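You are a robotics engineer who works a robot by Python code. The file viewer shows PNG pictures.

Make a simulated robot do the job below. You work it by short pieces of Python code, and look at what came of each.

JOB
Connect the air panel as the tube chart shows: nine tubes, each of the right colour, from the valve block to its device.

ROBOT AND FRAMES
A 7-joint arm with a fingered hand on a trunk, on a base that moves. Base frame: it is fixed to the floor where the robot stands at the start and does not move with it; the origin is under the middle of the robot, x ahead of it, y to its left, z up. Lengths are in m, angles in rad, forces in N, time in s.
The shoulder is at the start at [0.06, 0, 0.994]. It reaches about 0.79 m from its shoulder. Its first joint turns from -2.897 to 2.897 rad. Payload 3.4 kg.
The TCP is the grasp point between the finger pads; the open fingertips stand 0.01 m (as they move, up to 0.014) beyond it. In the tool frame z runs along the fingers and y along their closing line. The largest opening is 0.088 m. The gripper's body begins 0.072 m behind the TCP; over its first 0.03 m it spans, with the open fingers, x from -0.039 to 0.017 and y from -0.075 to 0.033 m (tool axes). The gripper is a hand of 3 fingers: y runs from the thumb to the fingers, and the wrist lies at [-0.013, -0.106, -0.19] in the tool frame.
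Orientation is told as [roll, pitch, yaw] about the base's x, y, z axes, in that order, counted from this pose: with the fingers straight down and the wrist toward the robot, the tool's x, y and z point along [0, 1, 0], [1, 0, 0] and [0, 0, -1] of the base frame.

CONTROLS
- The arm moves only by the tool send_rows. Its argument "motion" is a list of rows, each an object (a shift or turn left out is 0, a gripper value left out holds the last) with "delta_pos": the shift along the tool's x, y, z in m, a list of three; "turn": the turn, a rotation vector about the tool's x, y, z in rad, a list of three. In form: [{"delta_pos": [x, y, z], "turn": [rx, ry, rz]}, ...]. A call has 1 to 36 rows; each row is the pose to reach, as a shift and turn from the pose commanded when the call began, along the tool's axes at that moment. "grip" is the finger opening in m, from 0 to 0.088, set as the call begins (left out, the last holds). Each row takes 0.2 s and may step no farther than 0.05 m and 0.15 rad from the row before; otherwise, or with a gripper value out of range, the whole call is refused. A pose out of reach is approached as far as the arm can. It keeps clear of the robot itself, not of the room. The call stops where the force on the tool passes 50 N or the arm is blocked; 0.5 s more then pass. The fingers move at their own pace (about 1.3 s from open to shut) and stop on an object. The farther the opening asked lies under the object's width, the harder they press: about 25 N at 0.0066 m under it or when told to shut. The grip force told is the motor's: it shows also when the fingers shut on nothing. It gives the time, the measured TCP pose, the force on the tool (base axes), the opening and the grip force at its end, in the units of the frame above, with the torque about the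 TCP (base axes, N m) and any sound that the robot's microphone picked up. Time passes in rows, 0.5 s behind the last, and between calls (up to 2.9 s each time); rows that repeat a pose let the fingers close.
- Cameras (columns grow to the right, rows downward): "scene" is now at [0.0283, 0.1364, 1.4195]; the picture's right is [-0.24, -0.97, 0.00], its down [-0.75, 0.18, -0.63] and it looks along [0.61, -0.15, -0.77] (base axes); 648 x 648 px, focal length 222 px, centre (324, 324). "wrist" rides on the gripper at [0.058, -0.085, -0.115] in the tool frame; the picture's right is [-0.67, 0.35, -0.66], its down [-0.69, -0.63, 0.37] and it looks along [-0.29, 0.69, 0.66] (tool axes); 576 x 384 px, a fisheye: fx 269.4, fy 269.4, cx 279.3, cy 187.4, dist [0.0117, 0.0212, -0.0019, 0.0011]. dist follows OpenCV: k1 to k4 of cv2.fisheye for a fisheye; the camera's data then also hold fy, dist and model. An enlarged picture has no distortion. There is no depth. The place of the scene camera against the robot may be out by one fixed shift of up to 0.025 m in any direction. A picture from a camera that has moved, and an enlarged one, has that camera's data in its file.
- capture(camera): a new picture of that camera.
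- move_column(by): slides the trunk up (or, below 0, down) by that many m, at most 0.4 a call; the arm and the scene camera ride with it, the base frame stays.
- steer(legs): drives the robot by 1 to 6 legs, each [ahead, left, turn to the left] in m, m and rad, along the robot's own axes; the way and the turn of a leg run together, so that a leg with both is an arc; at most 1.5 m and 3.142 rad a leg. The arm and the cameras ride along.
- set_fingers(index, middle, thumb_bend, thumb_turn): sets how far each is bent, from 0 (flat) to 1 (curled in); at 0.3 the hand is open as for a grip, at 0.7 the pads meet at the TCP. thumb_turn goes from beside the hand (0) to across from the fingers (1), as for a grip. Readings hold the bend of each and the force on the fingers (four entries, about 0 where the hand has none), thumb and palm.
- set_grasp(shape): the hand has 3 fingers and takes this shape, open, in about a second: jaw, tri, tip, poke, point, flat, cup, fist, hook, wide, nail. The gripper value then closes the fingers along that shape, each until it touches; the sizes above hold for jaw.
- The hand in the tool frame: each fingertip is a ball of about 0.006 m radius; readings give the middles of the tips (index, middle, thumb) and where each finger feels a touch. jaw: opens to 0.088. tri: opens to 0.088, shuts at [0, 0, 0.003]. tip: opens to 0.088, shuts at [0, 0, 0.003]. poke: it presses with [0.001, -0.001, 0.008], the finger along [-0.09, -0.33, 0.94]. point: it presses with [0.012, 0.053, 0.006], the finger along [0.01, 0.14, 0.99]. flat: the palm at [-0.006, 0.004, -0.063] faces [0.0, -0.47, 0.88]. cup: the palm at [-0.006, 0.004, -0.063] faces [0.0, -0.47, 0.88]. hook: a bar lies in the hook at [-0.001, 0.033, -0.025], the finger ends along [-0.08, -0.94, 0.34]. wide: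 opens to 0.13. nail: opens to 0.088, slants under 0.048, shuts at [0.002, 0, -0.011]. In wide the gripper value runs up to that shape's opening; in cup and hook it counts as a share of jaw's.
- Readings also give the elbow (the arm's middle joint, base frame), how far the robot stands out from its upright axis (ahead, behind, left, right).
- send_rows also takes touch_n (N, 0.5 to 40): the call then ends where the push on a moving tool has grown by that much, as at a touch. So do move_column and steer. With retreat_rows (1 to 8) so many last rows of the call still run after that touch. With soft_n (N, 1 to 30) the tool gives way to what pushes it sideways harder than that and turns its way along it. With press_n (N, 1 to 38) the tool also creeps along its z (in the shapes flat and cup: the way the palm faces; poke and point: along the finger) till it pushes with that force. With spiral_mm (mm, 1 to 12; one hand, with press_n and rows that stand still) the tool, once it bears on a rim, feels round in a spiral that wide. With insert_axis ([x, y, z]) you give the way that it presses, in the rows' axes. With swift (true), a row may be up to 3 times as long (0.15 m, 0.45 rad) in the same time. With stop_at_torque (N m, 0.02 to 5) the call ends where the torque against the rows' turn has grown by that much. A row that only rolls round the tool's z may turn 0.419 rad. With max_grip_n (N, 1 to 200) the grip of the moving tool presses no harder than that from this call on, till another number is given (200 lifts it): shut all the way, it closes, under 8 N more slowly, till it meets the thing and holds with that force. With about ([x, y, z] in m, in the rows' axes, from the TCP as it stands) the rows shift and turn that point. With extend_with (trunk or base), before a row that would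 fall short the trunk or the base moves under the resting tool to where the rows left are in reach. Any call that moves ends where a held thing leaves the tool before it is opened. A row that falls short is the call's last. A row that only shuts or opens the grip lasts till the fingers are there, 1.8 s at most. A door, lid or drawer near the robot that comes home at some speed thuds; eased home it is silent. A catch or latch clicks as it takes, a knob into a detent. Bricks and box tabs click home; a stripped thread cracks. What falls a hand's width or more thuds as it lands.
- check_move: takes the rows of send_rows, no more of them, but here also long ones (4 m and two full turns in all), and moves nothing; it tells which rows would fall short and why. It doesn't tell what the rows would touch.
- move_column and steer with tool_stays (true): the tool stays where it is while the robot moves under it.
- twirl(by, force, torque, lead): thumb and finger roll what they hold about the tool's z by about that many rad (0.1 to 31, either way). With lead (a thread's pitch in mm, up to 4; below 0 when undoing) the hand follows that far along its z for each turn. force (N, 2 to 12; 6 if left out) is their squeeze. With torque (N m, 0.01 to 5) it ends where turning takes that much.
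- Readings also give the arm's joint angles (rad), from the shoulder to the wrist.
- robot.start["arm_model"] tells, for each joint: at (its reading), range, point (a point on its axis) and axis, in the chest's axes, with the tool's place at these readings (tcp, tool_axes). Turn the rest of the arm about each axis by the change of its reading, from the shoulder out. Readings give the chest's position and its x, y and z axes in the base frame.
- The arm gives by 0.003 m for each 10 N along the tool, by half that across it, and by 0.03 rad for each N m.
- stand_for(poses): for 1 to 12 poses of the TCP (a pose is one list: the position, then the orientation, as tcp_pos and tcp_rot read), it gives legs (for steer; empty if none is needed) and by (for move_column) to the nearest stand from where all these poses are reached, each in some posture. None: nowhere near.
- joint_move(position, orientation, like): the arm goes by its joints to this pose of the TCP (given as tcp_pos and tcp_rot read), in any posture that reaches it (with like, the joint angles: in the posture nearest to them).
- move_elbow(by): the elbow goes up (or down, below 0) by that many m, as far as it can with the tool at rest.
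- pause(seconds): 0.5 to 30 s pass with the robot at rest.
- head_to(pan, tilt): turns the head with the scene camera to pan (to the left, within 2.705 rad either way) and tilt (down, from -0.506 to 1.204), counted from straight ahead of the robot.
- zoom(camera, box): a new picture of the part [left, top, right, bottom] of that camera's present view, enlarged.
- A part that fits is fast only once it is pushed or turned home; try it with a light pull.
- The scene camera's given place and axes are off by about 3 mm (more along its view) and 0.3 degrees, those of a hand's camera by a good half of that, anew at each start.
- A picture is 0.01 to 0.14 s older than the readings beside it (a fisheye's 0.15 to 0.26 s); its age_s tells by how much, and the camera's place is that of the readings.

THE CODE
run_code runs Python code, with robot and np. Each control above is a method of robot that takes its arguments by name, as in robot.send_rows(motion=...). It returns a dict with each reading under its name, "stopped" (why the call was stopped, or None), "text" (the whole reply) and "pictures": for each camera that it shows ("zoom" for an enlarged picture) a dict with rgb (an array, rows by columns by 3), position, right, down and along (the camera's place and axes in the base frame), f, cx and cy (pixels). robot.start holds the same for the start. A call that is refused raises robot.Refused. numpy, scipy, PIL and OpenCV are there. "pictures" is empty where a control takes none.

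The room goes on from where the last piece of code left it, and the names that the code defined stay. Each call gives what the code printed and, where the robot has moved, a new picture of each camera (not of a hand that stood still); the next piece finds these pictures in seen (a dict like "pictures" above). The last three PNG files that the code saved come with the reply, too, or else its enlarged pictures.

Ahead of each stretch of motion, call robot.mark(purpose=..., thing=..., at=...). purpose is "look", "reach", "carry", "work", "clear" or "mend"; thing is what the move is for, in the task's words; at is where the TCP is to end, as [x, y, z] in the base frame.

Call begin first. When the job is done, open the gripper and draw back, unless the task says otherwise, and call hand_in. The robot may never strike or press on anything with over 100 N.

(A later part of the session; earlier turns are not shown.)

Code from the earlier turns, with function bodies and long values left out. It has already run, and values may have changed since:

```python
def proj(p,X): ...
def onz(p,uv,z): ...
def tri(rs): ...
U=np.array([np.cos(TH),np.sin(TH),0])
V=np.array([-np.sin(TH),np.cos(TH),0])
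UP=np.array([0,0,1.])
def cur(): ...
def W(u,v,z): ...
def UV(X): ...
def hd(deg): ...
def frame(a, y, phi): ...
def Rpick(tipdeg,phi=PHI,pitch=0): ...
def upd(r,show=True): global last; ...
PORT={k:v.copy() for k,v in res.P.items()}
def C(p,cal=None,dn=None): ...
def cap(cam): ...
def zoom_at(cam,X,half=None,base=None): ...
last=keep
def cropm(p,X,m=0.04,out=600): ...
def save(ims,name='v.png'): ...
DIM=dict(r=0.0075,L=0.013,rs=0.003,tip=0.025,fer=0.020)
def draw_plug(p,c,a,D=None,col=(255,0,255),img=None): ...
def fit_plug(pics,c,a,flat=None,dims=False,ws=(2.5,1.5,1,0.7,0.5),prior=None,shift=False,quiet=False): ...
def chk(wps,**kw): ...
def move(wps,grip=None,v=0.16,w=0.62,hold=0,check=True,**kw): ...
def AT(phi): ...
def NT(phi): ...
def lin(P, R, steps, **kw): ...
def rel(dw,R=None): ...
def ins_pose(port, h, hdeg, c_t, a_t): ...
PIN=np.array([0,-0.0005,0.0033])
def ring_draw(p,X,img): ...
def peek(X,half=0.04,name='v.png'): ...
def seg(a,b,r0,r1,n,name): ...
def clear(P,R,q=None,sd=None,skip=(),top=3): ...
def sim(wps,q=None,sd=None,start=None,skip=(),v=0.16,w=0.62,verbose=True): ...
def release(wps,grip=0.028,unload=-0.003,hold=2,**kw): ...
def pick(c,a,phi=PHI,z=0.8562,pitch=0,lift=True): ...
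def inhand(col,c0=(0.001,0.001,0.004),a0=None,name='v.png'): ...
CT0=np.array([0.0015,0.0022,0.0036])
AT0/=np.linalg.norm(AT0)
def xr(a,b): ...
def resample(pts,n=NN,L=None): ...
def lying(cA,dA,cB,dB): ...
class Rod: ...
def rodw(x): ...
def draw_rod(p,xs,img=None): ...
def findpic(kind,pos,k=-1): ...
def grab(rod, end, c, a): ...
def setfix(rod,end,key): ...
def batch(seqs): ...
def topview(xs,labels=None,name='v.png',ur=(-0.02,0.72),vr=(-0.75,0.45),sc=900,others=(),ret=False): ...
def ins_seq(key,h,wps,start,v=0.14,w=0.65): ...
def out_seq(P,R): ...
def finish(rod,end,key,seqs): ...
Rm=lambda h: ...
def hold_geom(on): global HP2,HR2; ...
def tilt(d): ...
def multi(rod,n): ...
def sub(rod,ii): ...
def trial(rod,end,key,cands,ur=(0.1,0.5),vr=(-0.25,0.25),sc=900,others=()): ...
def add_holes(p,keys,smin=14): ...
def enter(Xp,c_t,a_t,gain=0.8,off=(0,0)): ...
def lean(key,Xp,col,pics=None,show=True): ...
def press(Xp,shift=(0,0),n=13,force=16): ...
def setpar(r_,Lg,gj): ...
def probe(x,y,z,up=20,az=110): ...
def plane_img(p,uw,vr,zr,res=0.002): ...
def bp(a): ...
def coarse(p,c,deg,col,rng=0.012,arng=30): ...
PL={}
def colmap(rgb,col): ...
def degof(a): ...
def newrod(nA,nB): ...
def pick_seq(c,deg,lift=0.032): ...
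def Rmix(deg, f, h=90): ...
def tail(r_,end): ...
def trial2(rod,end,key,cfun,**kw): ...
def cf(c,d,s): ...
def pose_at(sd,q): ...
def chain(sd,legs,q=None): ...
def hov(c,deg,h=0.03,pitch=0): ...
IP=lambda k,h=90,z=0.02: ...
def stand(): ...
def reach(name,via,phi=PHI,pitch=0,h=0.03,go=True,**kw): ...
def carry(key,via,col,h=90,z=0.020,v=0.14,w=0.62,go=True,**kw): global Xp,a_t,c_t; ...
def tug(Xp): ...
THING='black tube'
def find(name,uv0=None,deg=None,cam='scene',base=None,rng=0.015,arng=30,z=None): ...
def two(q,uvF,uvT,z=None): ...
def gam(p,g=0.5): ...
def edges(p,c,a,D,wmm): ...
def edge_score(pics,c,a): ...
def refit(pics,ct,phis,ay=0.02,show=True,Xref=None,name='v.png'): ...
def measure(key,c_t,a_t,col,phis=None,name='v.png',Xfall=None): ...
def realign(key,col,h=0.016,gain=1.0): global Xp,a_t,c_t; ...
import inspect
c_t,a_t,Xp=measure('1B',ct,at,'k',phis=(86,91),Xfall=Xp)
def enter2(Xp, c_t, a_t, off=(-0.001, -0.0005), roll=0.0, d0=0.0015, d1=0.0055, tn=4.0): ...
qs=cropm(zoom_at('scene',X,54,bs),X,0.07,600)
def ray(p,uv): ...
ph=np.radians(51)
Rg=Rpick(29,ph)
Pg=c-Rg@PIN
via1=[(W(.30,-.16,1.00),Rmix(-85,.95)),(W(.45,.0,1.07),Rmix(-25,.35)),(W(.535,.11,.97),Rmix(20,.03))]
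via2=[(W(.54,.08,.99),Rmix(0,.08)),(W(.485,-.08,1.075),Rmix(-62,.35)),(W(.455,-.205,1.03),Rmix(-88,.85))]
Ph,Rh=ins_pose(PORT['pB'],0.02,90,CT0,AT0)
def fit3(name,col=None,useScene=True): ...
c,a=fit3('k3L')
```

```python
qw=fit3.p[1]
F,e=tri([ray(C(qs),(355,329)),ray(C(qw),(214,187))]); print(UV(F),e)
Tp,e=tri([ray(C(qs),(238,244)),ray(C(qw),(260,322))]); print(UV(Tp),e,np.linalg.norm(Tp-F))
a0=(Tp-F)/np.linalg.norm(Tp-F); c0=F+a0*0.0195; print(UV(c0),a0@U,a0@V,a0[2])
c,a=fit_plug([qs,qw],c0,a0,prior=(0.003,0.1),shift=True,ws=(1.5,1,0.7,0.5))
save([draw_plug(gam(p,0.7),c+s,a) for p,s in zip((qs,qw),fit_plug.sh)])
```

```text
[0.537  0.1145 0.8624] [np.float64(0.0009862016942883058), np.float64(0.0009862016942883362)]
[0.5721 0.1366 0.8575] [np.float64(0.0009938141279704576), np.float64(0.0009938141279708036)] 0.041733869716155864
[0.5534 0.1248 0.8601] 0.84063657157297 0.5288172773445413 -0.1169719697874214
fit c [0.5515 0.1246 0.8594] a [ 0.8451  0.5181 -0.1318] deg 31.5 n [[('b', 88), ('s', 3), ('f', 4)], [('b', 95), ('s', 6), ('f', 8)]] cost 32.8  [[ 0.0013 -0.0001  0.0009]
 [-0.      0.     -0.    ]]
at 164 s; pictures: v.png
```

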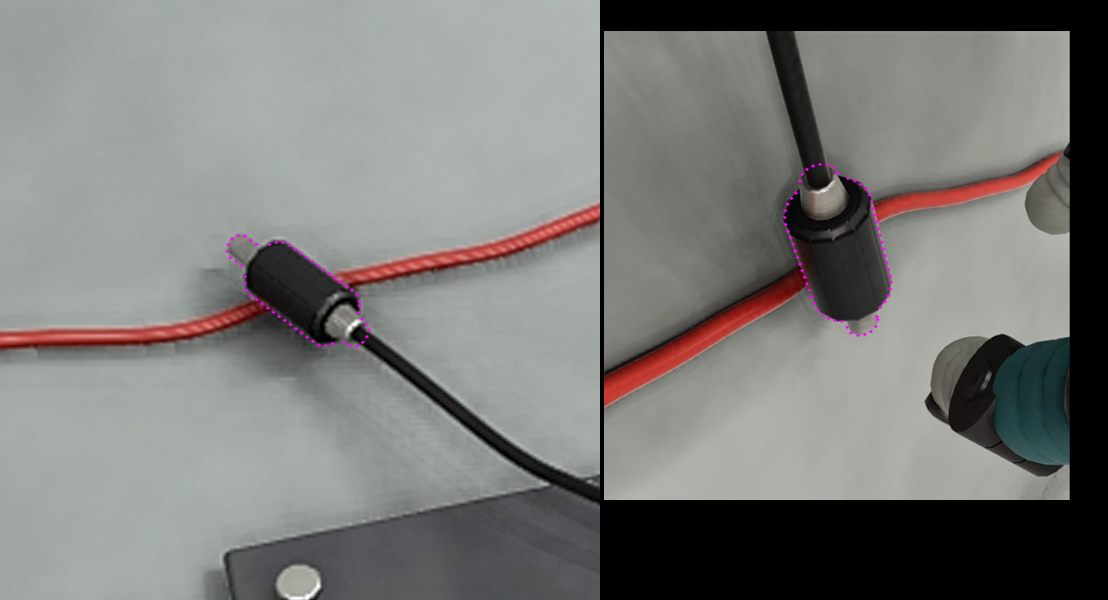

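```python
DEST=PORT['pB']+UP*0.015
c=c+a*0.0005
r=pick(c,a,phi=np.radians(56),z=0.8598)
c_t,a_t=inhand('k',a0=AT(np.radians(50)))
```

```text
t 165.8 stop: None | uvz [0.5507 0.1222 0.8639] rot [-0.592 -0.004  2.232] F [0.2, -0.2, 0.4] T [-0.01, -0.02, 0.0] w 0.026 gf 0.1
   q [ 0.3   1.06  0.31  1.3   0.71  0.98 -2.93] elb [ 0.27 -0.03  1.22] {"joints allow a turn about the tool's z of": [1.396, -1.745]}
[0.0, 0.0, 0.0, 0.0, 0.0, 0.0]
t 167.1 stop: None | uvz [0.5504 0.1239 0.8622] rot [-0.595  0.     2.232] F [0.0, 0.5, 1.0] T [0.02, 0.02, 0.0] w 0.0072 gf 9.5
   q [ 0.3   1.07  0.31  1.3   0.71  0.98 -2.93] elb [ 0.28 -0.03  1.21] {'mean force': [0.04, -0.29, 0.42], 'touch': [[0.0005, 0.0065, -0.0145], [-0.004, 0.0046, -0.0242], None], "joints allow a turn about the tool's z of": [1.396, -1.745]}
[0.6, 0.7, 0.0, 0.0, 0.1, 0.1] [[0.0018, 0.0012, 0.0004], [-0.0071, -0.0034, -0.0424], [0.0, -0.0065, 0.0013]]
t 168.7 stop: None | uvz [0.5517 0.1231 0.8939] rot [-0.59  -0.004  2.233] F [-0.4, -0.8, 0.2] T [-0.03, -0.02, 0.03] w 0.0 gf 4.1
   q [ 0.31  0.99  0.32  1.34  0.7   1.01 -2.88] elb [ 0.27 -0.03  1.23] {'touch': [[-0.0006, 0.0065, -0.0148], None, [-0.0033, -0.0069, -0.0158]], "joints allow a turn about the tool's z of": [1.047, -1.745]}
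[0.6, 0.0, 0.1, 0.0, 0.4, 0.0] [[0.0016, 0.003, 0.0034], [-0.0071, -0.0034, -0.0424], [0.0003, -0.0059, 0.0021]]
in hand [0.0024 0.0001 0.0053] [-0.7635  0.0303  0.645 ] n 0.0057 s 0.0010 phi 49.8
at 169 s; pictures: scene, wrist, v.png
```

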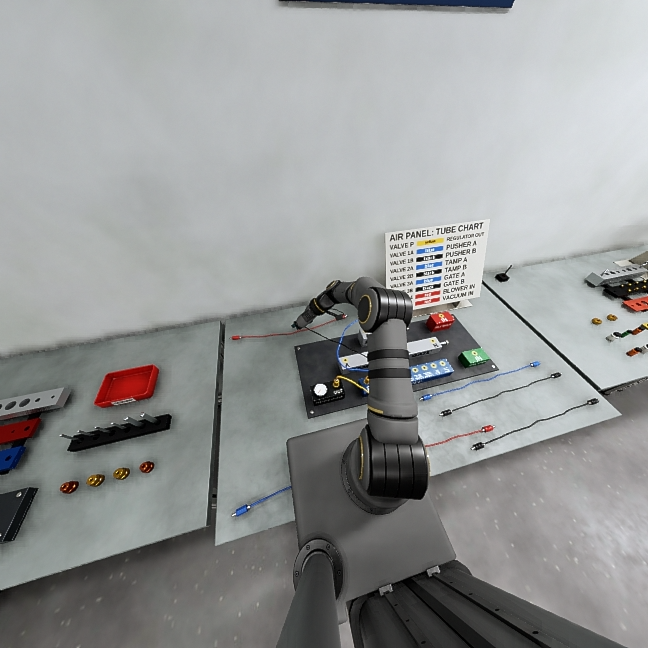

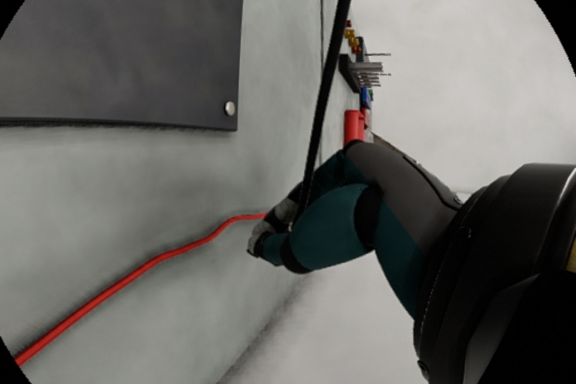

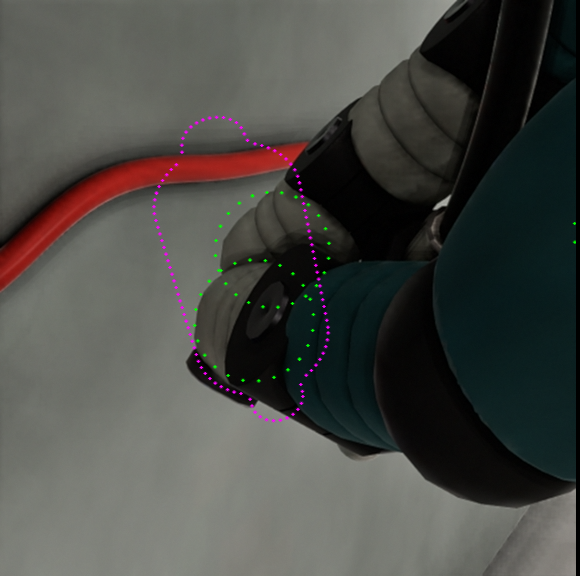

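```python
T,R=cur(); bs=cap('scene'); bw=cap('wrist')
hs=gam(cropm(zoom_at('scene',T,54,bs),T,0.06,600),0.6); hw=gam(zoom_at('wrist',T-R[:,2]*0.015,60,bw),0.5)
save([hs,hw]); print(last['text'])
```

```text
time: 168.7
tcp_pos: [0.9438, 0.2264, 0.8939]
tcp_rot: [-0.59, -0.004, 2.233]
contact_force: [-0.4, -0.8, 0.2]
wrist_torque: [-0.03, -0.02, 0.03]
gripper_width: 0.0
grasp_force: 4.1
shape: tip
bend: [0.7, 0.96, 0.71, 1.0]
finger forces: [0.6, 0.0, 0.1, 0.0, 0.4, 0.0]
fingertips: [[0.0016, 0.003, 0.0034], [-0.0071, -0.0034, -0.0424], [0.0003, -0.0059, 0.0021]]
touch: [[-0.0006, 0.0065, -0.0148], -, [-0.0033, -0.0069, -0.0158]]
joint angles: [0.307, 0.986, 0.321, 1.335, 0.705, 1.012, -2.885]
elbow: [0.6772, 0.0397, 1.2324]
joints allow a turn about the tool's z of: [1.047, -1.745]
trunk travel left (down, up): [-0.59, 0.0]
robot x, y, heading: [0.384, 0.0673, 0.106]
stands out: [0.599, 0.279, 0.279, 0.275]
chest position: [0.3841, 0.0714, 1.1167]
chest axes: [[0.9942, 0.1078, -0.0001], [-0.1078, 0.9942, -0.0004], [0.0001, 0.0004, 1.0]]
head pan, tilt: [-0.241, 0.887]
at 169 s; pictures: v.png
```

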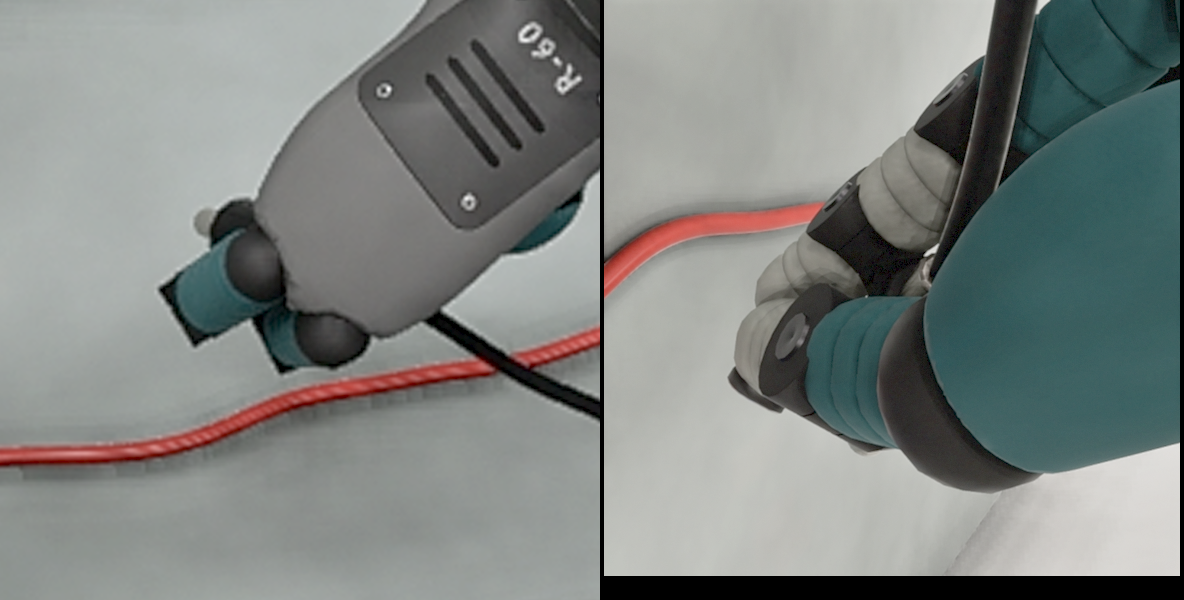

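```python
print([np.round(UV(onz(C(hs),p,0.850)),3) for p in [(0,455),(150,448),(300,400),(450,372),(600,336)]])
T,R=cur(); Rg=Rpick(31.5,np.radians(54)); Pn=W(0.524,0.110,0.8568)-Rg@PIN
print(clear(Pn,Rg,top=4)); sim([(Pn+UP*0.012,Rg),(Pn,Rg)])
robot.mark(purpose='mend',thing=THING,at=[float(x) for x in Pn])
r=move([(Pn+UP*0.014,Rg),(Pn,Rg)],v=0.07,check=False)
r=upd(robot.send_rows(motion=[rel(np.zeros(3))]*3,grip=0.028,max_grip_n=10)); print(r['finger forces'])
T,R=cur(); bs=cap('scene'); bw=cap('wrist')
hs=gam(cropm(zoom_at('scene',T,54,bs),T,0.06,600),0.6); hw=gam(zoom_at('wrist',T,60,bw),0.6)
save([hs,hw])
```

```text
[array([0.563, 0.188, 0.85 ]), array([0.557, 0.158, 0.85 ]), array([0.562, 0.126, 0.85 ]), array([0.561, 0.094, 0.85 ]), array([0.563, 0.062, 0.85 ])]
[('index-plate', np.float64(0.013880729144140267)), ('thumb-plate', np.float64(0.03017634087100827)), ('cam-push', np.float64(0.03343293571553584)), ('cam-plugpA', np.float64(0.04297760220522845))]
sim rows 4 err 0.0000 margin 0.06 maxdq 0.12 q [ 0.55  1.06  0.56  1.5   0.52  0.84 -2.95] [('index-plate', 14), ('thumb-plate', 30), ('cam-push', 33)]
t 170.6 stop: None | uvz [0.521  0.1089 0.8593] rot [-0.625  0.006  2.233] F [0.4, -0.1, 0.4] T [0.02, -0.02, 0.03] w 0.0 gf 4.8
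   q [ 0.49  1.02  0.49  1.51  0.61  0.86 -2.99] elb [ 0.25 -0.07  1.23] {"joints allow a turn about the tool's z of": [1.396, -2.094]}
   err mm [-1.  -0.6 -0.2] rad 0.0080
t 171.9 stop: None | uvz [0.5211 0.1089 0.8594] rot [-0.626  0.005  2.231] F [0.2, 0.2, -0.8] T [0.01, 0.02, 0.0] w 0.0275 gf 0.0
   q [ 0.5   1.02  0.49  1.51  0.61  0.86 -2.99] elb [ 0.25 -0.07  1.23] {'mean force': [-0.03, 0.15, 0.23], "joints allow a turn about the tool's z of": [1.396, -2.094]}
[0.1, 0.0, 0.0, 0.1, 0.1, 0.1]
at 172 s; pictures: scene, wrist, v.png
```

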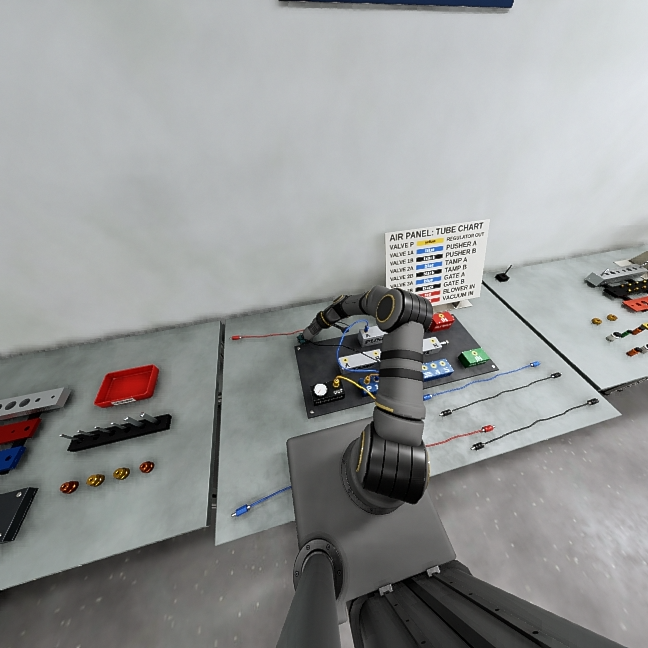

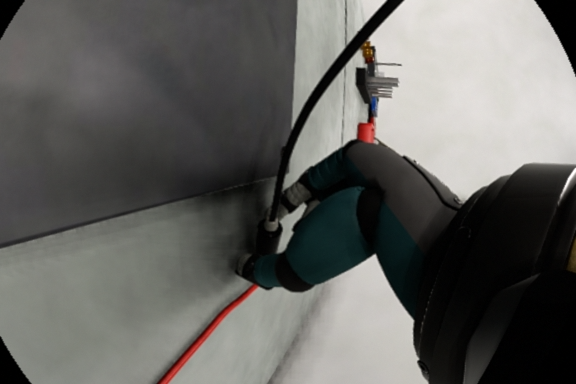

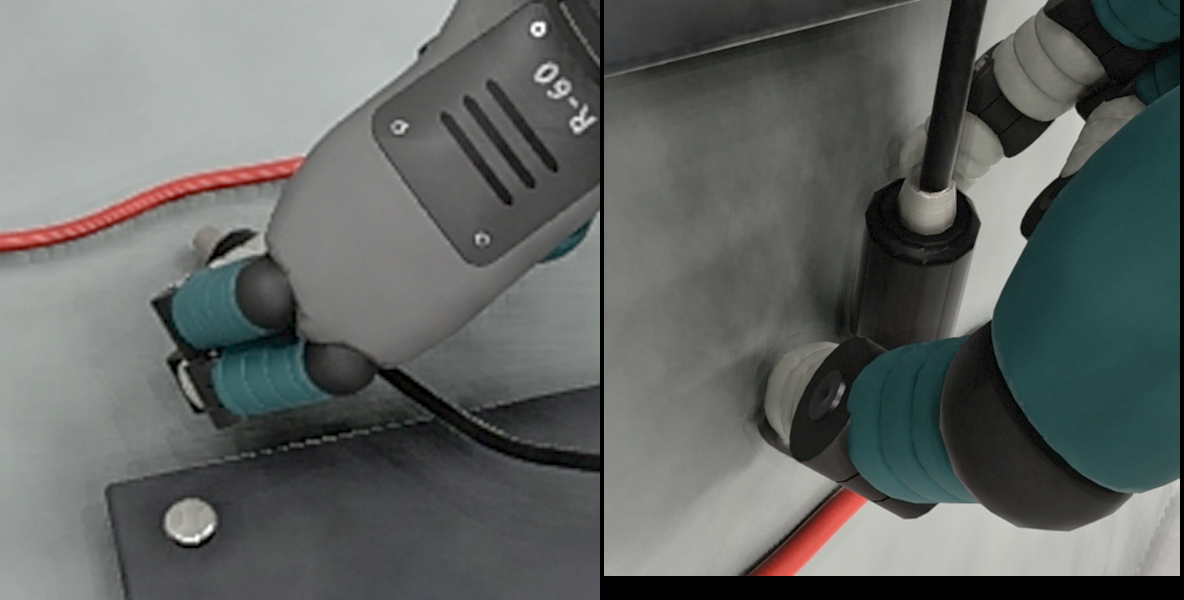

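```python
qs=cropm(zoom_at('scene',T,54,bs),T,0.06,600); qw=zoom_at('wrist',T,60,bw)
for p in (qs,qw): p['col']='k'; p['fing']=True
# tip from the scene ray, ferrule end from the wrist ray, 44.7 mm apart; scale from the barrel's width
for zt in (0.851,0.854,0.857,0.860):
    Tp=onz(C(qs),(203,238),zt); o,d=ray(C(qw),(332,186)); b=(o-Tp)@d; cq=(o-Tp)@(o-Tp)-0.0435**2; s=-b-np.sqrt(max(b*b-cq,0)); F=o+d*s
    a0=(Tp-F)/np.linalg.norm(Tp-F); c0=Tp-a0*0.0245; print(zt,UV(Tp),UV(F),UV(c0),'deg',degof(a0),'pitch',np.degrees(np.arcsin(a0[2])))
    c1,a1=fit_plug([qw],c0,a0,prior=(0.003,0.15),ws=(2,1.2,0.7,0.5)); print('   score',edge_score([qw],c1,a1),'tip px',proj(C(qs),[c1+a1*0.0245]))
    if zt==0.854: c,a=c1,a1
save([draw_plug(gam(p,0.6),c,a) for p in (qs,qw)])
```

```text
0.851 [0.5476 0.1245 0.851 ] [0.5089 0.1092 0.8639] [0.5258 0.1159 0.8582] deg 21.60206004152756 pitch -17.20737722061532
fit c [0.5239 0.1156 0.8583] a [ 0.8444  0.4479 -0.2938] deg 27.9 n [[('b', 69), ('s', 0), ('f', 8)]] cost 2.2  
   score 65.00354 tip px [195.5721 250.9293]
0.854 [0.5453 0.1246 0.854 ] [0.5078 0.1057 0.8654] [0.5242 0.1139 0.8604] deg 26.840657079469626 pitch -15.152509268780053
fit c [0.5237 0.1153 0.8585] a [ 0.8329  0.4668 -0.2973] deg 29.3 n [[('b', 71), ('s', 0), ('f', 8)]] cost 2.2  
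   score 64.69241 tip px [195.0537 252.8444]
0.857 [0.543  0.1247 0.857 ] [0.5068 0.1026 0.8667] [0.5226 0.1123 0.8625] deg 31.521388351138146 pitch -12.861556600612198
fit c [0.5225 0.1149 0.8589] a [ 0.7418  0.5855 -0.327 ] deg 38.3 n [[('b', 76), ('s', 1), ('f', 2)]] cost 4.0  
   score 71.63712 tip px [185.816  269.3474]
0.86 [0.5407 0.1249 0.86  ] [0.5059 0.0999 0.8678] [0.5211 0.1108 0.8644] deg 35.76910160710888 pitch -10.377868913824901
fit c [0.522  0.1093 0.8635] a [ 0.8385  0.5387 -0.0821] deg 32.7 n [[('b', 42), ('s', 0), ('f', 5)]] cost 7.4  
   score 34.773415 tip px [212.5069 223.9939]
at 172 s; pictures: v.png
```

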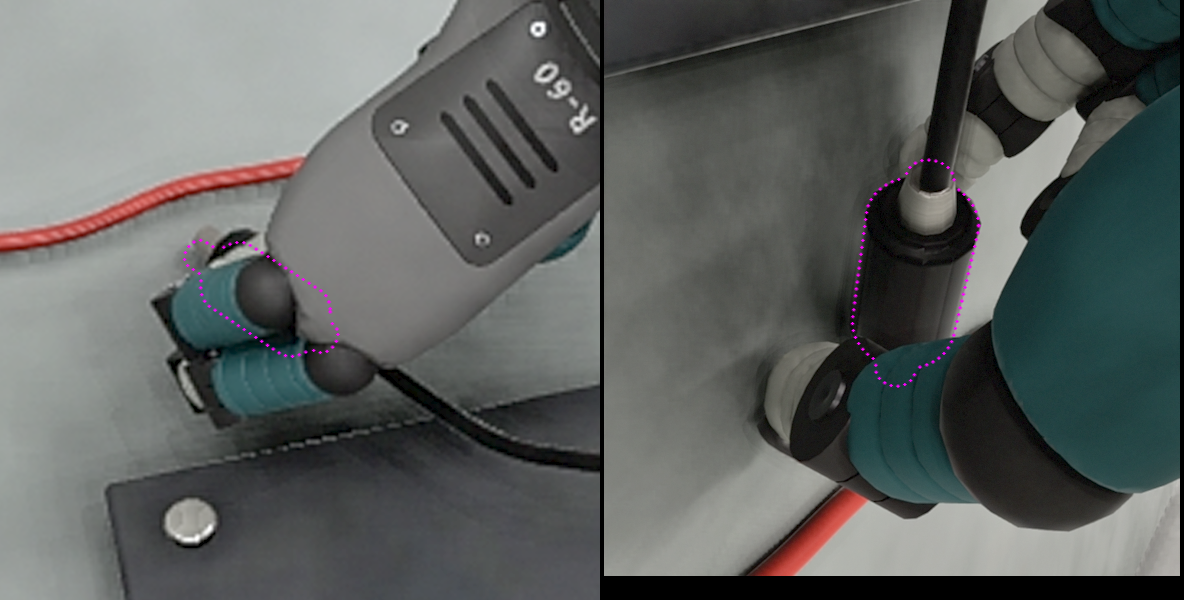

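```python
def grasp3(c,a,phi=np.radians(51),pin=(0.0010,0.0003,0.0036),steps=None,lift=True,n=4):
    y=np.cross(UP,a); y/=np.linalg.norm(y); Rg=frame(a,y,phi); Pg=c-Rg@np.array(pin)
    if steps is None: r=move([(Pg,Rg)],v=0.05,w=0.5,hold=1,check=False)
    else: r=lin(Pg,Rg,[UP*h for h in steps])
    T,R=cur(); e=Pg-T; ff=r['finger forces'][0]+r['finger forces'][4]; print(r['finger forces'],'plug in tool',R.T@(c-T))
    if ff>1.5: e[2]=float(np.clip((ff-3.0)*0.0005,-0.0005,0.002))
    r=upd(robot.send_rows(motion=[rel(e*0.5)]*n,grip=0.0,max_grip_n=10)); print(r['finger forces'],r['fingertips'])
    ok=r['gripper_width']>0.009 and min(r['finger forces'][0],r['finger forces'][4])>2.5
    if lift and ok:
        robot.mark(purpose='carry',thing=THING,at=[float(x) for x in DEST])
        r=upd(robot.send_rows(motion=[rel(UP*h) for h in (0.004,0.011,0.020,0.028,0.032)])); print(r['finger forces'],r['fingertips'])
    return r
c=W(0.5241,0.1153,0.8584); a=hd(27)*np.cos(0.295)-UP*np.sin(0.295)
y=np.cross(UP,a); y/=np.linalg.norm(y); Rg=frame(a,y,np.radians(50)); Pg=c-Rg@np.array((0.0010,0.0003,0.0036)); print(UV(Pg)); sim([(Pg,Rg)])
robot.mark(purpose='mend',thing=THING,at=[float(x) for x in Pg])
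r=grasp3(c,a,np.radians(50))
c_t,a_t=inhand('k',a0=AT(np.radians(52)))
```

```text
[0.5238 0.1148 0.8621]
sim rows 4 err 0.0000 margin 0.01 maxdq 0.53 q [-0.38  1.11 -0.69  1.39  1.44  1.4  -2.97] [('index-plate', 14), ('thumb-plate', 30), ('cam-push', 36)]
t 173.5 stop: None | uvz [0.5246 0.1157 0.8618] rot [-0.406  0.003  2.149] F [-0.5, 0.5, -0.3] T [-0.03, 0.01, 0.03] w 0.0275 gf 0.0
   q [ 0.36  1.01  0.41  1.39  0.5   0.93 -2.63] elb [ 0.27 -0.04  1.23] {"joints allow a turn about the tool's z of": [1.047, -1.745]}
   err mm [ 0.7  1.  -0.3] rad 0.0043
[0.0, 0.0, 0.0, 0.1, 0.1, 0.0] plug in tool [ 0.0019 -0.0002  0.0029]
t 175.4 stop: None | uvz [0.5232 0.1155 0.8615] rot [-0.406  0.003  2.149] F [-0.2, 0.4, -0.2] T [0.02, -0.02, 0.02] w 0.0107 gf 10.1
   q [ 0.36  1.01  0.41  1.39  0.5   0.93 -2.63] elb [ 0.26 -0.04  1.22] {'mean force': [0.01, 0.19, 0.06], 'touch': [[-0.0001, 0.0076, 0.0028], None, [0.0007, -0.0073, 0.002]], "joints allow a turn about the tool's z of": [1.047, -1.745]}
[9.3, 0.0, 0.0, 0.1, 9.2, 0.1] [[-0.0004, 0.0103, 0.0032], [-0.0075, -0.003, -0.046], [0.0, -0.0124, 0.0019]]
t 176.9 stop: None | uvz [0.523  0.114  0.8932] rot [-0.406  0.     2.15 ] F [-0.4, 0.5, -0.4] T [-0.03, 0.02, 0.02] w 0.0106 gf 9.9
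   q [ 0.37  0.93  0.42  1.42  0.5   0.97 -2.59] elb [ 0.25 -0.04  1.25] {'touch': [[-0.0003, 0.0073, 0.0035], None, [-0.0004, -0.0082, 0.0023]], "joints allow a turn about the tool's z of": [1.047, -1.745]}
[9.3, 0.0, 0.0, 0.0, 8.9, 0.0] [[-0.0004, 0.0103, 0.0032], [-0.007, -0.0024, -0.0491], [0.0, -0.0124, 0.0019]]
in hand [-0.      0.0035  0.0055] [-0.7405  0.0399  0.6709] n 0.0045 s 0.0032 phi 47.8
at 177 s; pictures: scene, wrist, v.png
```

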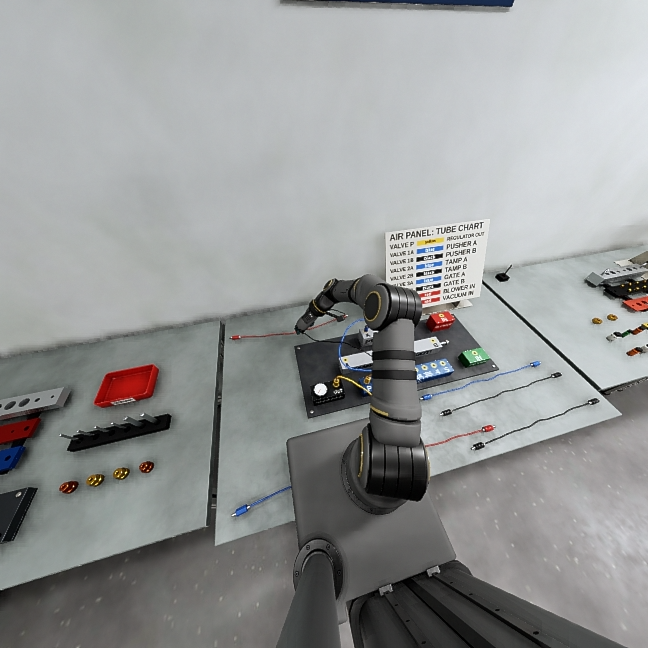

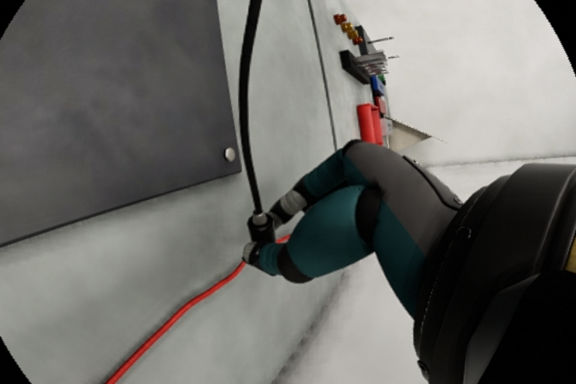

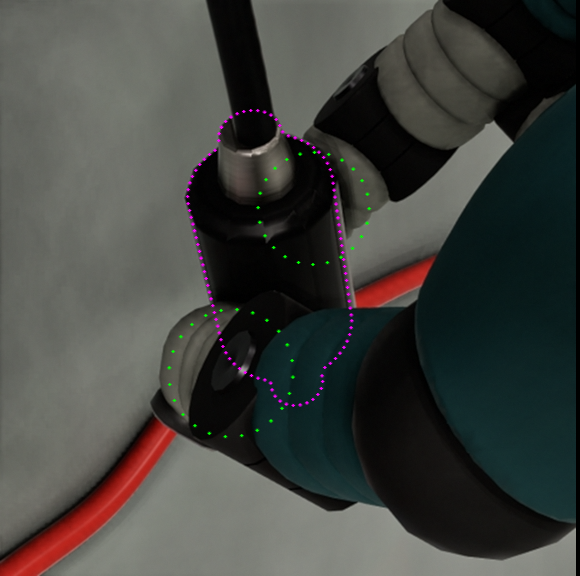

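```python
c_t=np.array([0.0008,0.002,0.004])
via2=[(W(.52,.07,.99),Rmix(-3,.2)),(W(.48,-.08,1.075),Rmix(-62,.4)),(W(.455,-.205,1.03),Rmix(-88,.85))]
if carry('pB',via2,'k',go=False): r=carry('pB',via2,'k')
```

```text
sim rows 25 err 0.0000 margin 0.43 maxdq 0.12 q [ 0.93  1.04  0.01  1.14  1.02  1.4  -1.02] [('index-push', 46), ('thumb-push', 46), ('index-plate', 50), ('mid-push', 52), ('thumb-plate', 57)]
25 rows: every row is in reach
sim rows 25 err 0.0000 margin 0.43 maxdq 0.12 q [ 0.93  1.04  0.01  1.14  1.02  1.4  -1.02] [('index-push', 46), ('thumb-push', 46), ('index-plate', 50), ('mid-push', 52), ('thumb-plate', 57)]
25 rows: every row is in reach
t 182.4 stop: None | uvz [ 0.4491 -0.2249  0.9572] rot [0.911 0.038 0.103] F [-0.3, -0.1, -0.3] T [-0.01, -0.03, 0.0] w 0.0111 gf 4.6
   q [ 0.95  1.03  0.03  1.16  1.01  1.39 -1.02] elb [ 0.18 -0.16  1.22] {'mean force': [-0.33, -0.38, -0.01], 'touch': [[0.0012, 0.0066, 0.003], None, [0.0004, -0.0076, 0.0027]], "joints allow a turn about the tool's z of": [2.094, -0.698]}
   err mm [-2.   1.1 -0.5] rad 0.0055
scene ring offset uv mm [-0.1  0.3] score 10.5
wrist ring offset uv mm [-1.3  1.1] score 12.2
start 45.002868827915755 -> phi 46.8 ay 0.066 [-0.0008  0.0027  0.0034] score 54
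start 52.002868827915755 -> phi 52.1 ay -0.045 [-0.0012  0.0018  0.0028] score 62
start 60.002868827915755 -> phi 61.2 ay 0.049 [0.0014 0.0005 0.0015] score 67
start 68.00286882791576 -> phi 69.5 ay -0.070 [0.0002 0.0016 0.0031] score 33
tip-port mm [-1.7 -5.3 21.5] tilt [ 0.6 -9. ]
at 183 s; pictures: scene, wrist, v.png
```

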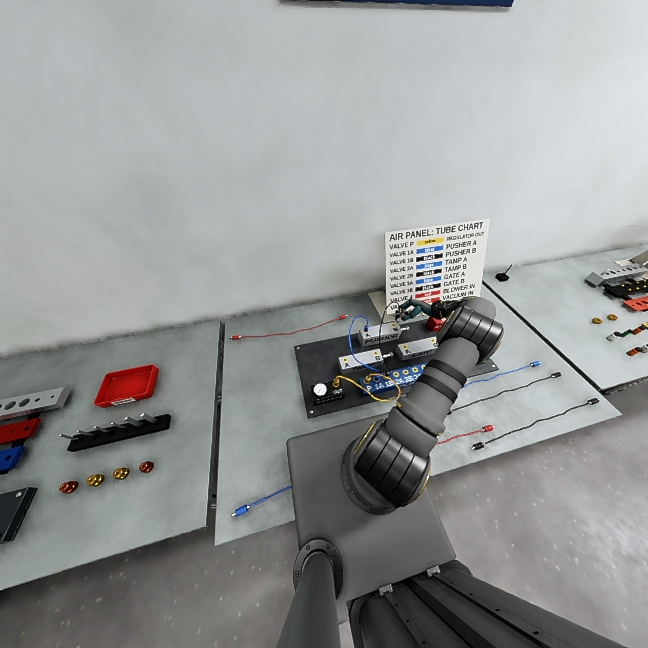

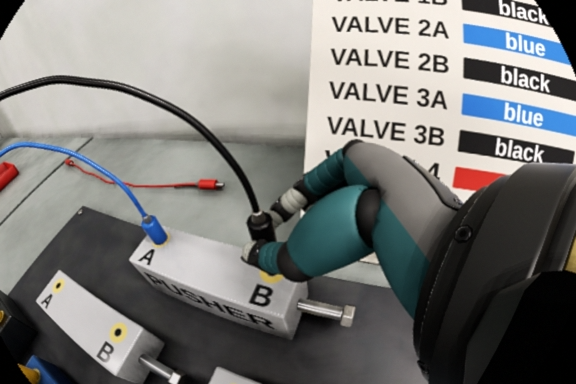

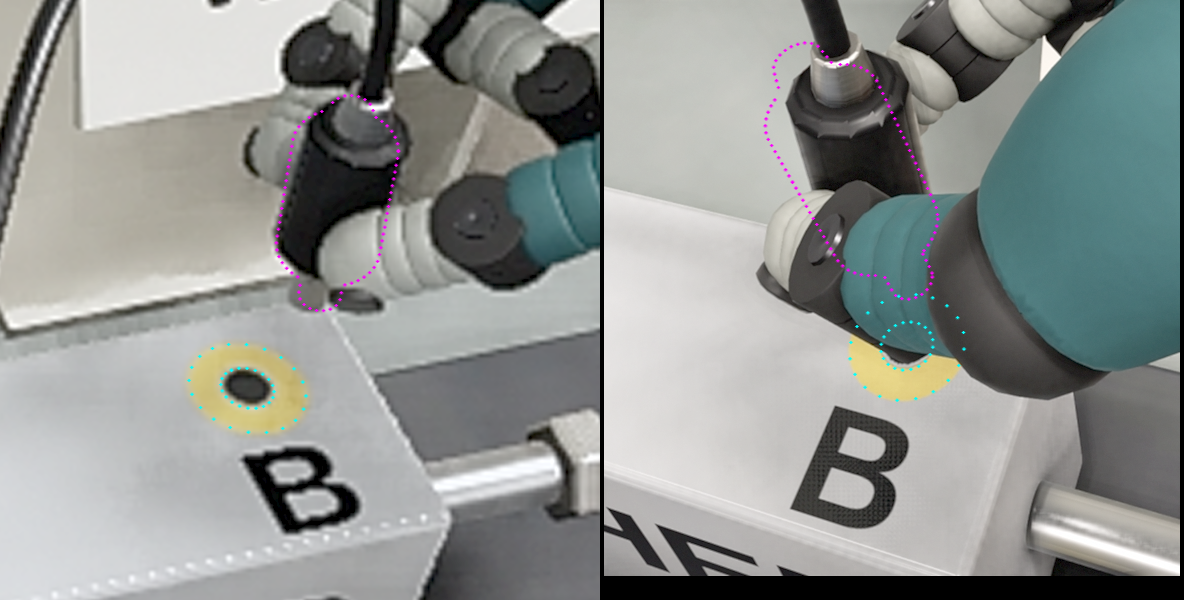

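```python
hs,hw=measure.pics; T,R=cur()
F,e=tri([ray(C(hs),(375,101)),ray(C(hw),(230,52))]); print(UV(F),e,R.T@(F-T))
o,d=ray(C(hs),(306,296)); b=(o-F)@d; cq=(o-F)@(o-F)-0.0435**2; Tp=o+d*(-b+np.sqrt(max(b*b-cq,0))); a0=(Tp-F)/np.linalg.norm(Tp-F)
print(UV(Tp)-UV(Xp),R.T@a0,R.T@(F+a0*0.019-T))
for ph in ((44,48,52),):
    ct,at=refit([hs,hw],R.T@(F+a0*0.019-T),ph,ay=float((R.T@a0)[1]),Xref=Xp)
```

```text
[ 0.4508 -0.2239  0.9778] [np.float64(0.0003794456732947619), np.float64(0.00037944567329523804)] [ 0.0169  0.0009 -0.0118]
[-0.0015 -0.003   0.0228] [-0.797   0.0228  0.6035] [ 0.0018  0.0013 -0.0003]
start 44 -> phi 53.5 ay -0.017 [ 0.0015  0.0016 -0.    ] score 126
start 48 -> phi 53.6 ay -0.015 [ 0.0015  0.0016 -0.    ] score 127
start 52 -> phi 53.6 ay -0.017 [ 0.0015  0.0016 -0.    ] score 126
tip-port mm [-2.2 -3.2 22.2] tilt [-3.1 -1.4]
at 183 s; pictures: v.png
```

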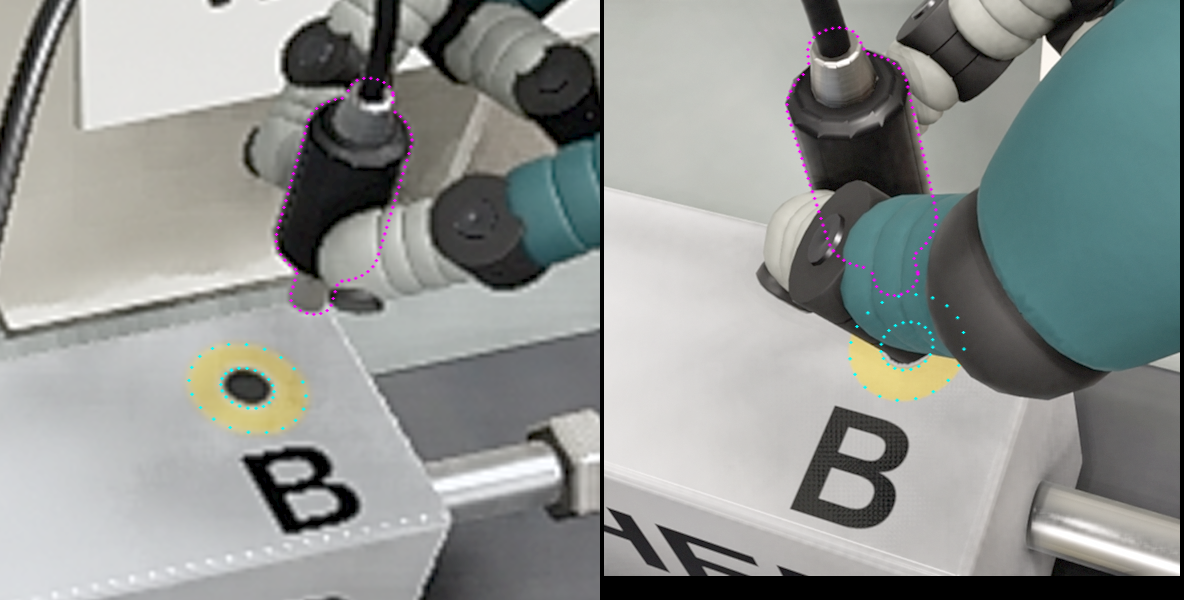

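```python
c_t,a_t=ct,at
def refit(pics,ct,phis,ay=0.01,show=True,Xref=None,name='v.png',dn=(0,-0.0025,0.002)):
    T,R=cur(); res=[]
    for ph in phis:
      for d in dn:
        at=AT(np.radians(ph))+[0,ay,0]; at/=np.linalg.norm(at)
        c1,a1=fit_plug(pics,T+R@(ct+NT(np.radians(ph))*d),R@at,prior=(0.002,0.08),shift=len(pics)>1,quiet=True,ws=(2,1.2,0.7,0.5)); sh=fit_plug.sh.copy()
        res.append((sum(edge_score([p],c1+d_,a1) for p,d_ in zip(pics,sh)),c1,a1,sh))
    res.sort(key=lambda t:-t[0]); s,c1,a1,sh=res[0]
    c2,a2=fit_plug(pics,c1,a1,prior=(0.002,0.08),shift=len(pics)>1,quiet=True,ws=(1.2,0.7,0.5)); sh2=fit_plug.sh.copy(); s2=sum(edge_score([p],c2+d_,a2) for p,d_ in zip(pics,sh2))
    if s2>s-3: res.insert(0,(s2,c2,a2,sh2))
    for s,c1,a1,sh in res[:3][::-1]:
        a_=R.T@a1; print('   phi %.1f ay %.3f'%(np.degrees(np.arctan2(-a_[0],a_[2])),a_[1]),R.T@(c1-T),'score %.0f'%s)
    if Xref is not None: tip=c1+a1*DIM['tip']; print('tip-port mm',np.round((UV(tip)-UV(Xref))*1000,1),'centre',np.round((UV(c1)-UV(Xref))*1000,1),'tilt',np.round(np.degrees([a1@U,a1@V]),1))
    if show: save([(ring_draw(p,Xref,draw_plug(gam(p,0.6),c1+d,a1)) if Xref is not None else draw_plug(gam(p,0.6),c1+d,a1)) for p,d in zip(pics,sh)],name)
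    return R.T@(c1-T),R.T@a1
def lean2(Xp,col,dphi=(-4,2)):
    hs,hw=peek(Xp+UP*0.015)
    for p in(hs,hw): p['fing']=True;p['col']=col
    hs['position']=hs['position']+lean2.sh
    ph=np.degrees(np.arctan2(-a_t[0],a_t[2])); return refit([hs,hw],c_t,[ph+d for d in dphi],ay=a_t[1],Xref=Xp,dn=(0,-0.0015))
lean2.sh=-0.0012*U+0.0008*V
r=enter(Xp,c_t,a_t,0.7,off=(-0.0008,-0.0005))
ct,at=lean2(Xp,'k')
```

```text
t 186.2 stop: stopped in row 13: the force on the tool changed by as much as was asked; the commanded pose now lies on the row's line, as far along as the tool got | uvz [ 0.4499 -0.224   0.9311] rot [ 0.925 -0.002  0.103] F [0.7, 0.3, 2.3] T [0.03, -0.02, 0.02] w 0.0106 gf 10.3
   q [ 0.96  1.1   0.05  1.14  1.03  1.36 -1.09] elb [ 0.18 -0.17  1.2 ] {'touch': [[0.0011, 0.0075, 0.0027], None, [0.0009, -0.007, 0.0019]], "joints allow a turn about the tool's z of": [2.094, -0.524], 'stopped in row 13': "the force on the tool changed by as much as was asked; the commanded pose now lies on the row's line, as far along as the tool got"}
tip mm [-0.5 -2.  -3.9] [9.6, 0.0, 0.0, 0.0, 8.4, 0.1]
   phi 51.9 ay -0.024 [-0.0002  0.003   0.0013] score 74
   phi 54.0 ay -0.006 [-0.0006  0.0032  0.0013] score 74
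   phi 53.0 ay -0.009 [-0.0001  0.0033  0.0012] score 75
tip-port mm [ 1.4 -1.7 -5.9] centre [ 1.6 -1.7 18.8] tilt [-0.4  0. ]
at 186 s; pictures: scene, wrist, v.png
```

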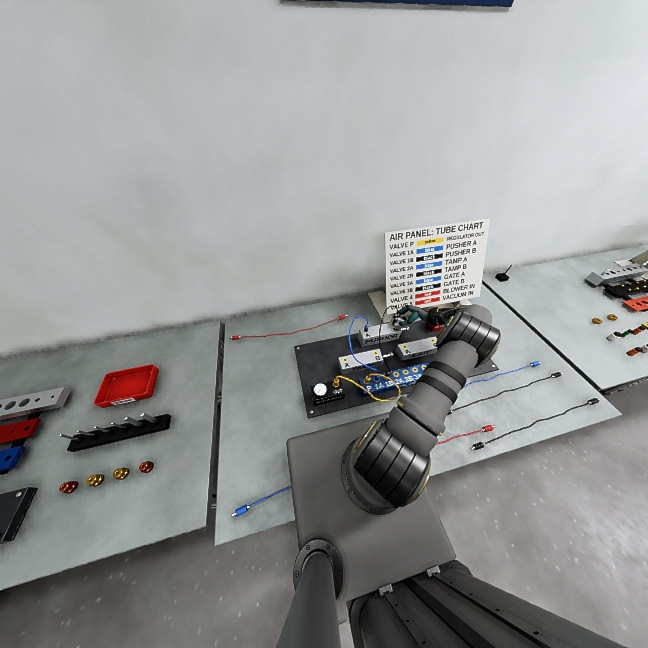

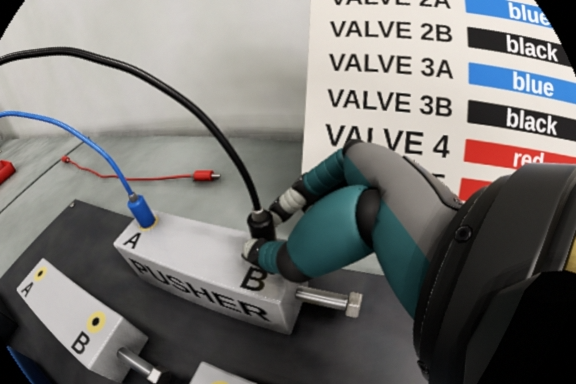

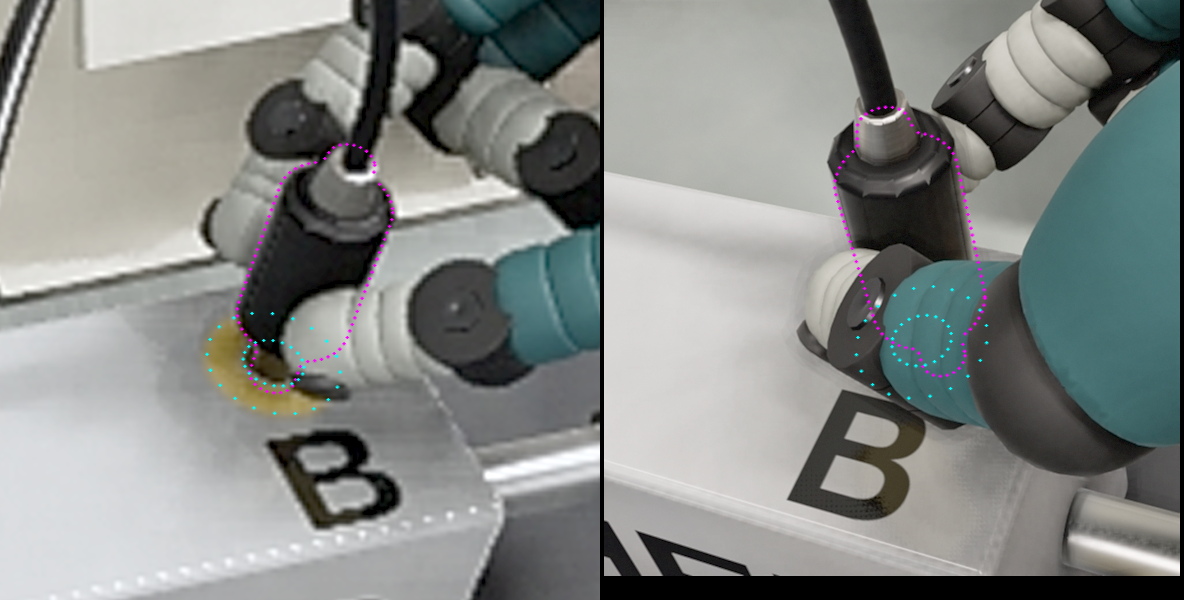

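```python
def lean2(Xp,col,dphi=(-2,),ds=(0,-0.002,-0.004)):
    hs,hw=peek(Xp+UP*0.015)
    for p in(hs,hw): p['fing']=True;p['col']=col
    hs['position']=hs['position']+lean2.sh; lean2.p=(hs,hw)
    ph=np.degrees(np.arctan2(-a_t[0],a_t[2])); T,R=cur(); best=None
    for s in ds:
        c1,a1=fit_plug([hs,hw],T+R@(c_t+a_t*s),R@a_t,prior=(0.002,0.08),shift=True,quiet=True,ws=(2,1.2,0.7,0.5)); sc=sum(edge_score([p],c1+d_,a1) for p,d_ in zip((hs,hw),fit_plug.sh))
        if best is None or sc>best[0]: best=(sc,R.T@(c1-T))
    return refit([hs,hw],best[1],[ph+d for d in dphi],ay=a_t[1],Xref=Xp,dn=(0,-0.0015))
lean2.sh=-0.0012*U+0.0008*V
ct,at=lean2(Xp,'k',dphi=(-4,1))
```

```text
phi 50.5 ay -0.026 [ 0.0032  0.0031 -0.0013] score 102
   phi 49.8 ay -0.032 [ 0.0033  0.003  -0.0013] score 102
   phi 49.4 ay -0.040 [ 0.0034  0.003  -0.0013] score 105
tip-port mm [ 0.3 -0.1 -1.5] centre [ 1.2 -1.6 23.1] tilt [-2.1  3.6]
at 186 s; pictures: v.png
```

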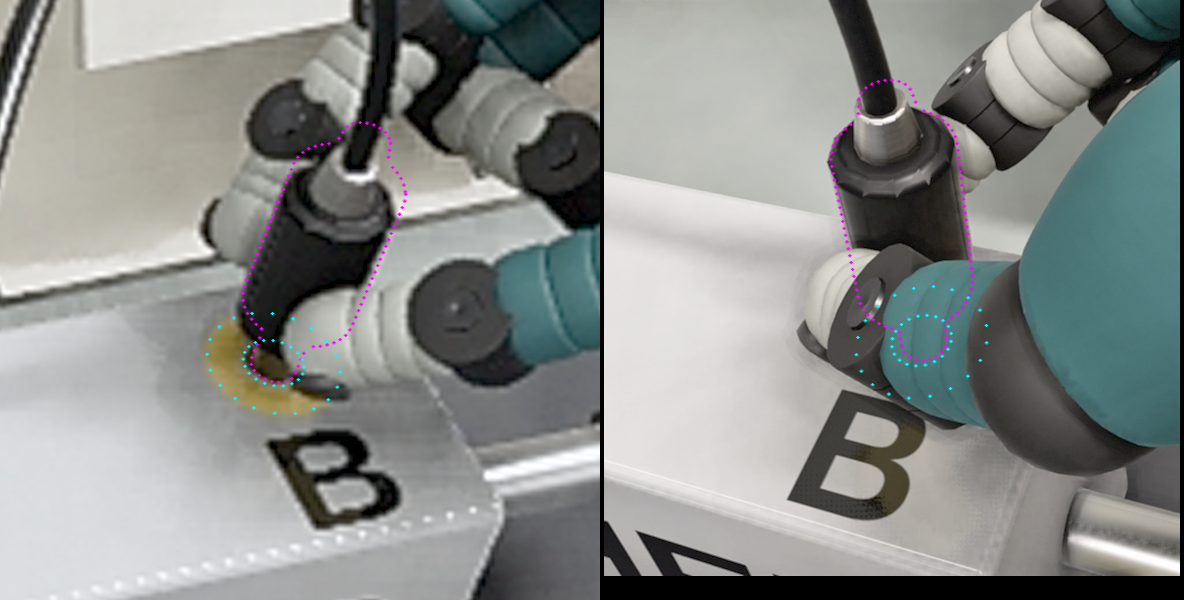

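```python
hs,hw=lean2.p; T,R=cur()
F,e=tri([ray(C(hs),(358,172)),ray(C(hw),(276,108))]); print((UV(F)-UV(Xp))*1000,e,R.T@(F-T))
a0=R@AT(np.radians(51)); 
ct,at=refit([hs,hw],R.T@(F+a0*0.019-T),(48,51,54),ay=-0.01,Xref=Xp,dn=(0,))
```

```text
[ 0.6369 -1.6761 40.4665] [np.float64(0.001552814160897672), np.float64(0.0015528141608974445)] [ 0.0172  0.0024 -0.0118]
   phi 51.8 ay -0.031 [0.0006 0.0032 0.0009] score 77
   phi 52.1 ay -0.024 [0.0006 0.0033 0.0009] score 78
   phi 52.1 ay -0.025 [0.0005 0.0034 0.001 ] score 78
tip-port mm [ 1.  -1.1 -5.2] centre [ 1.6 -1.5 19.4] tilt [-1.3  0.9]
at 186 s; pictures: v.png
```

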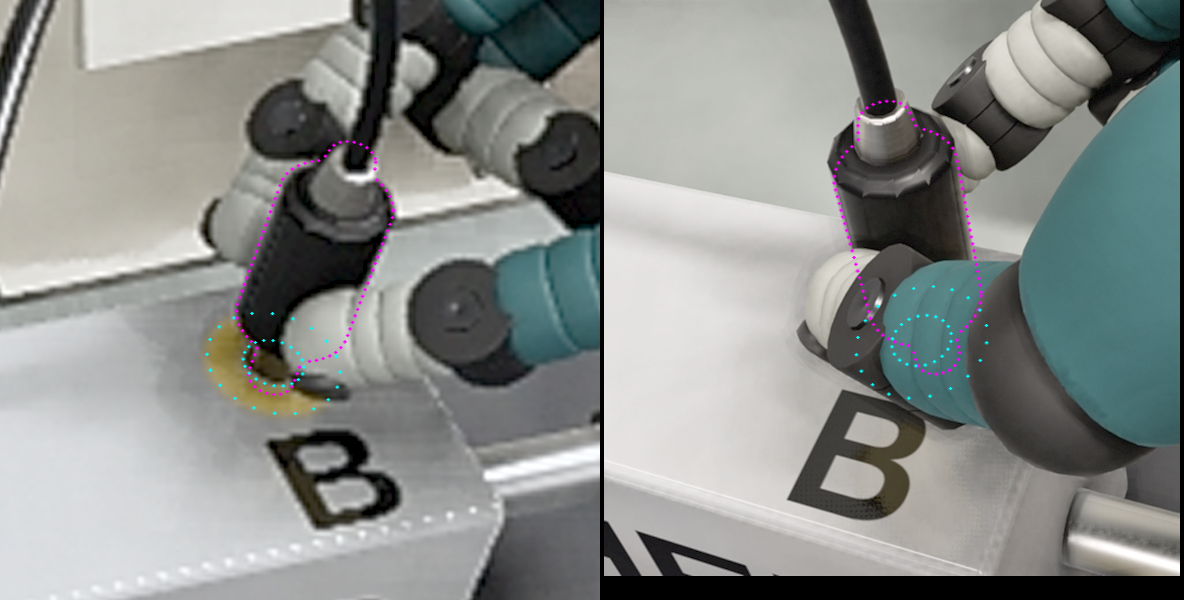

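```python
r=press(Xp,shift=(-0.0003,0.0004),n=12)
if 'heard' in r: tug(Xp)
hs,hw=peek(Xp+UP*0.012)
```

```text
t 188.9 stop: None | uvz [ 0.4509 -0.2213  0.9209] rot [ 0.928 -0.008  0.103] F [0.3, 3.0, 13.7] T [0.04, -0.04, -0.01] w 0.0088 gf 24.1
   q [ 0.96  1.13  0.06  1.12  1.03  1.36 -1.1 ] elb [ 0.18 -0.18  1.2 ] {'mean force': [1.03, 1.72, 9.99], 'touch': [[0.0013, 0.0086, 0.003], None, [0.0019, -0.0063, 0.001]], "joints allow a turn about the tool's z of": [2.094, -0.524], 'heard': 'snap'}
tip mm [  0.7   0.8 -14.1] [24.6, 0.0, 0.1, 0.0, 23.7, 0.0]
t 190.1 stop: None | uvz [ 0.4502 -0.223   0.9247] rot [ 0.926 -0.002  0.102] F [-1.4, 0.7, -4.0] T [0.01, 0.06, 0.0] w 0.0088 gf 24.2
   q [ 0.96  1.11  0.06  1.15  1.03  1.36 -1.1 ] elb [ 0.18 -0.17  1.2 ] {'touch': [[0.0009, 0.0065, 0.0034], None, [-0.0008, -0.0073, 0.0012]], "joints allow a turn about the tool's z of": [2.094, -0.524]}
tip mm [ -0.3  -1.  -10.3] [20.1, 0.0, 0.0, 0.1, 21.2, 0.0]
at 190 s; pictures: scene, wrist, v.png
```

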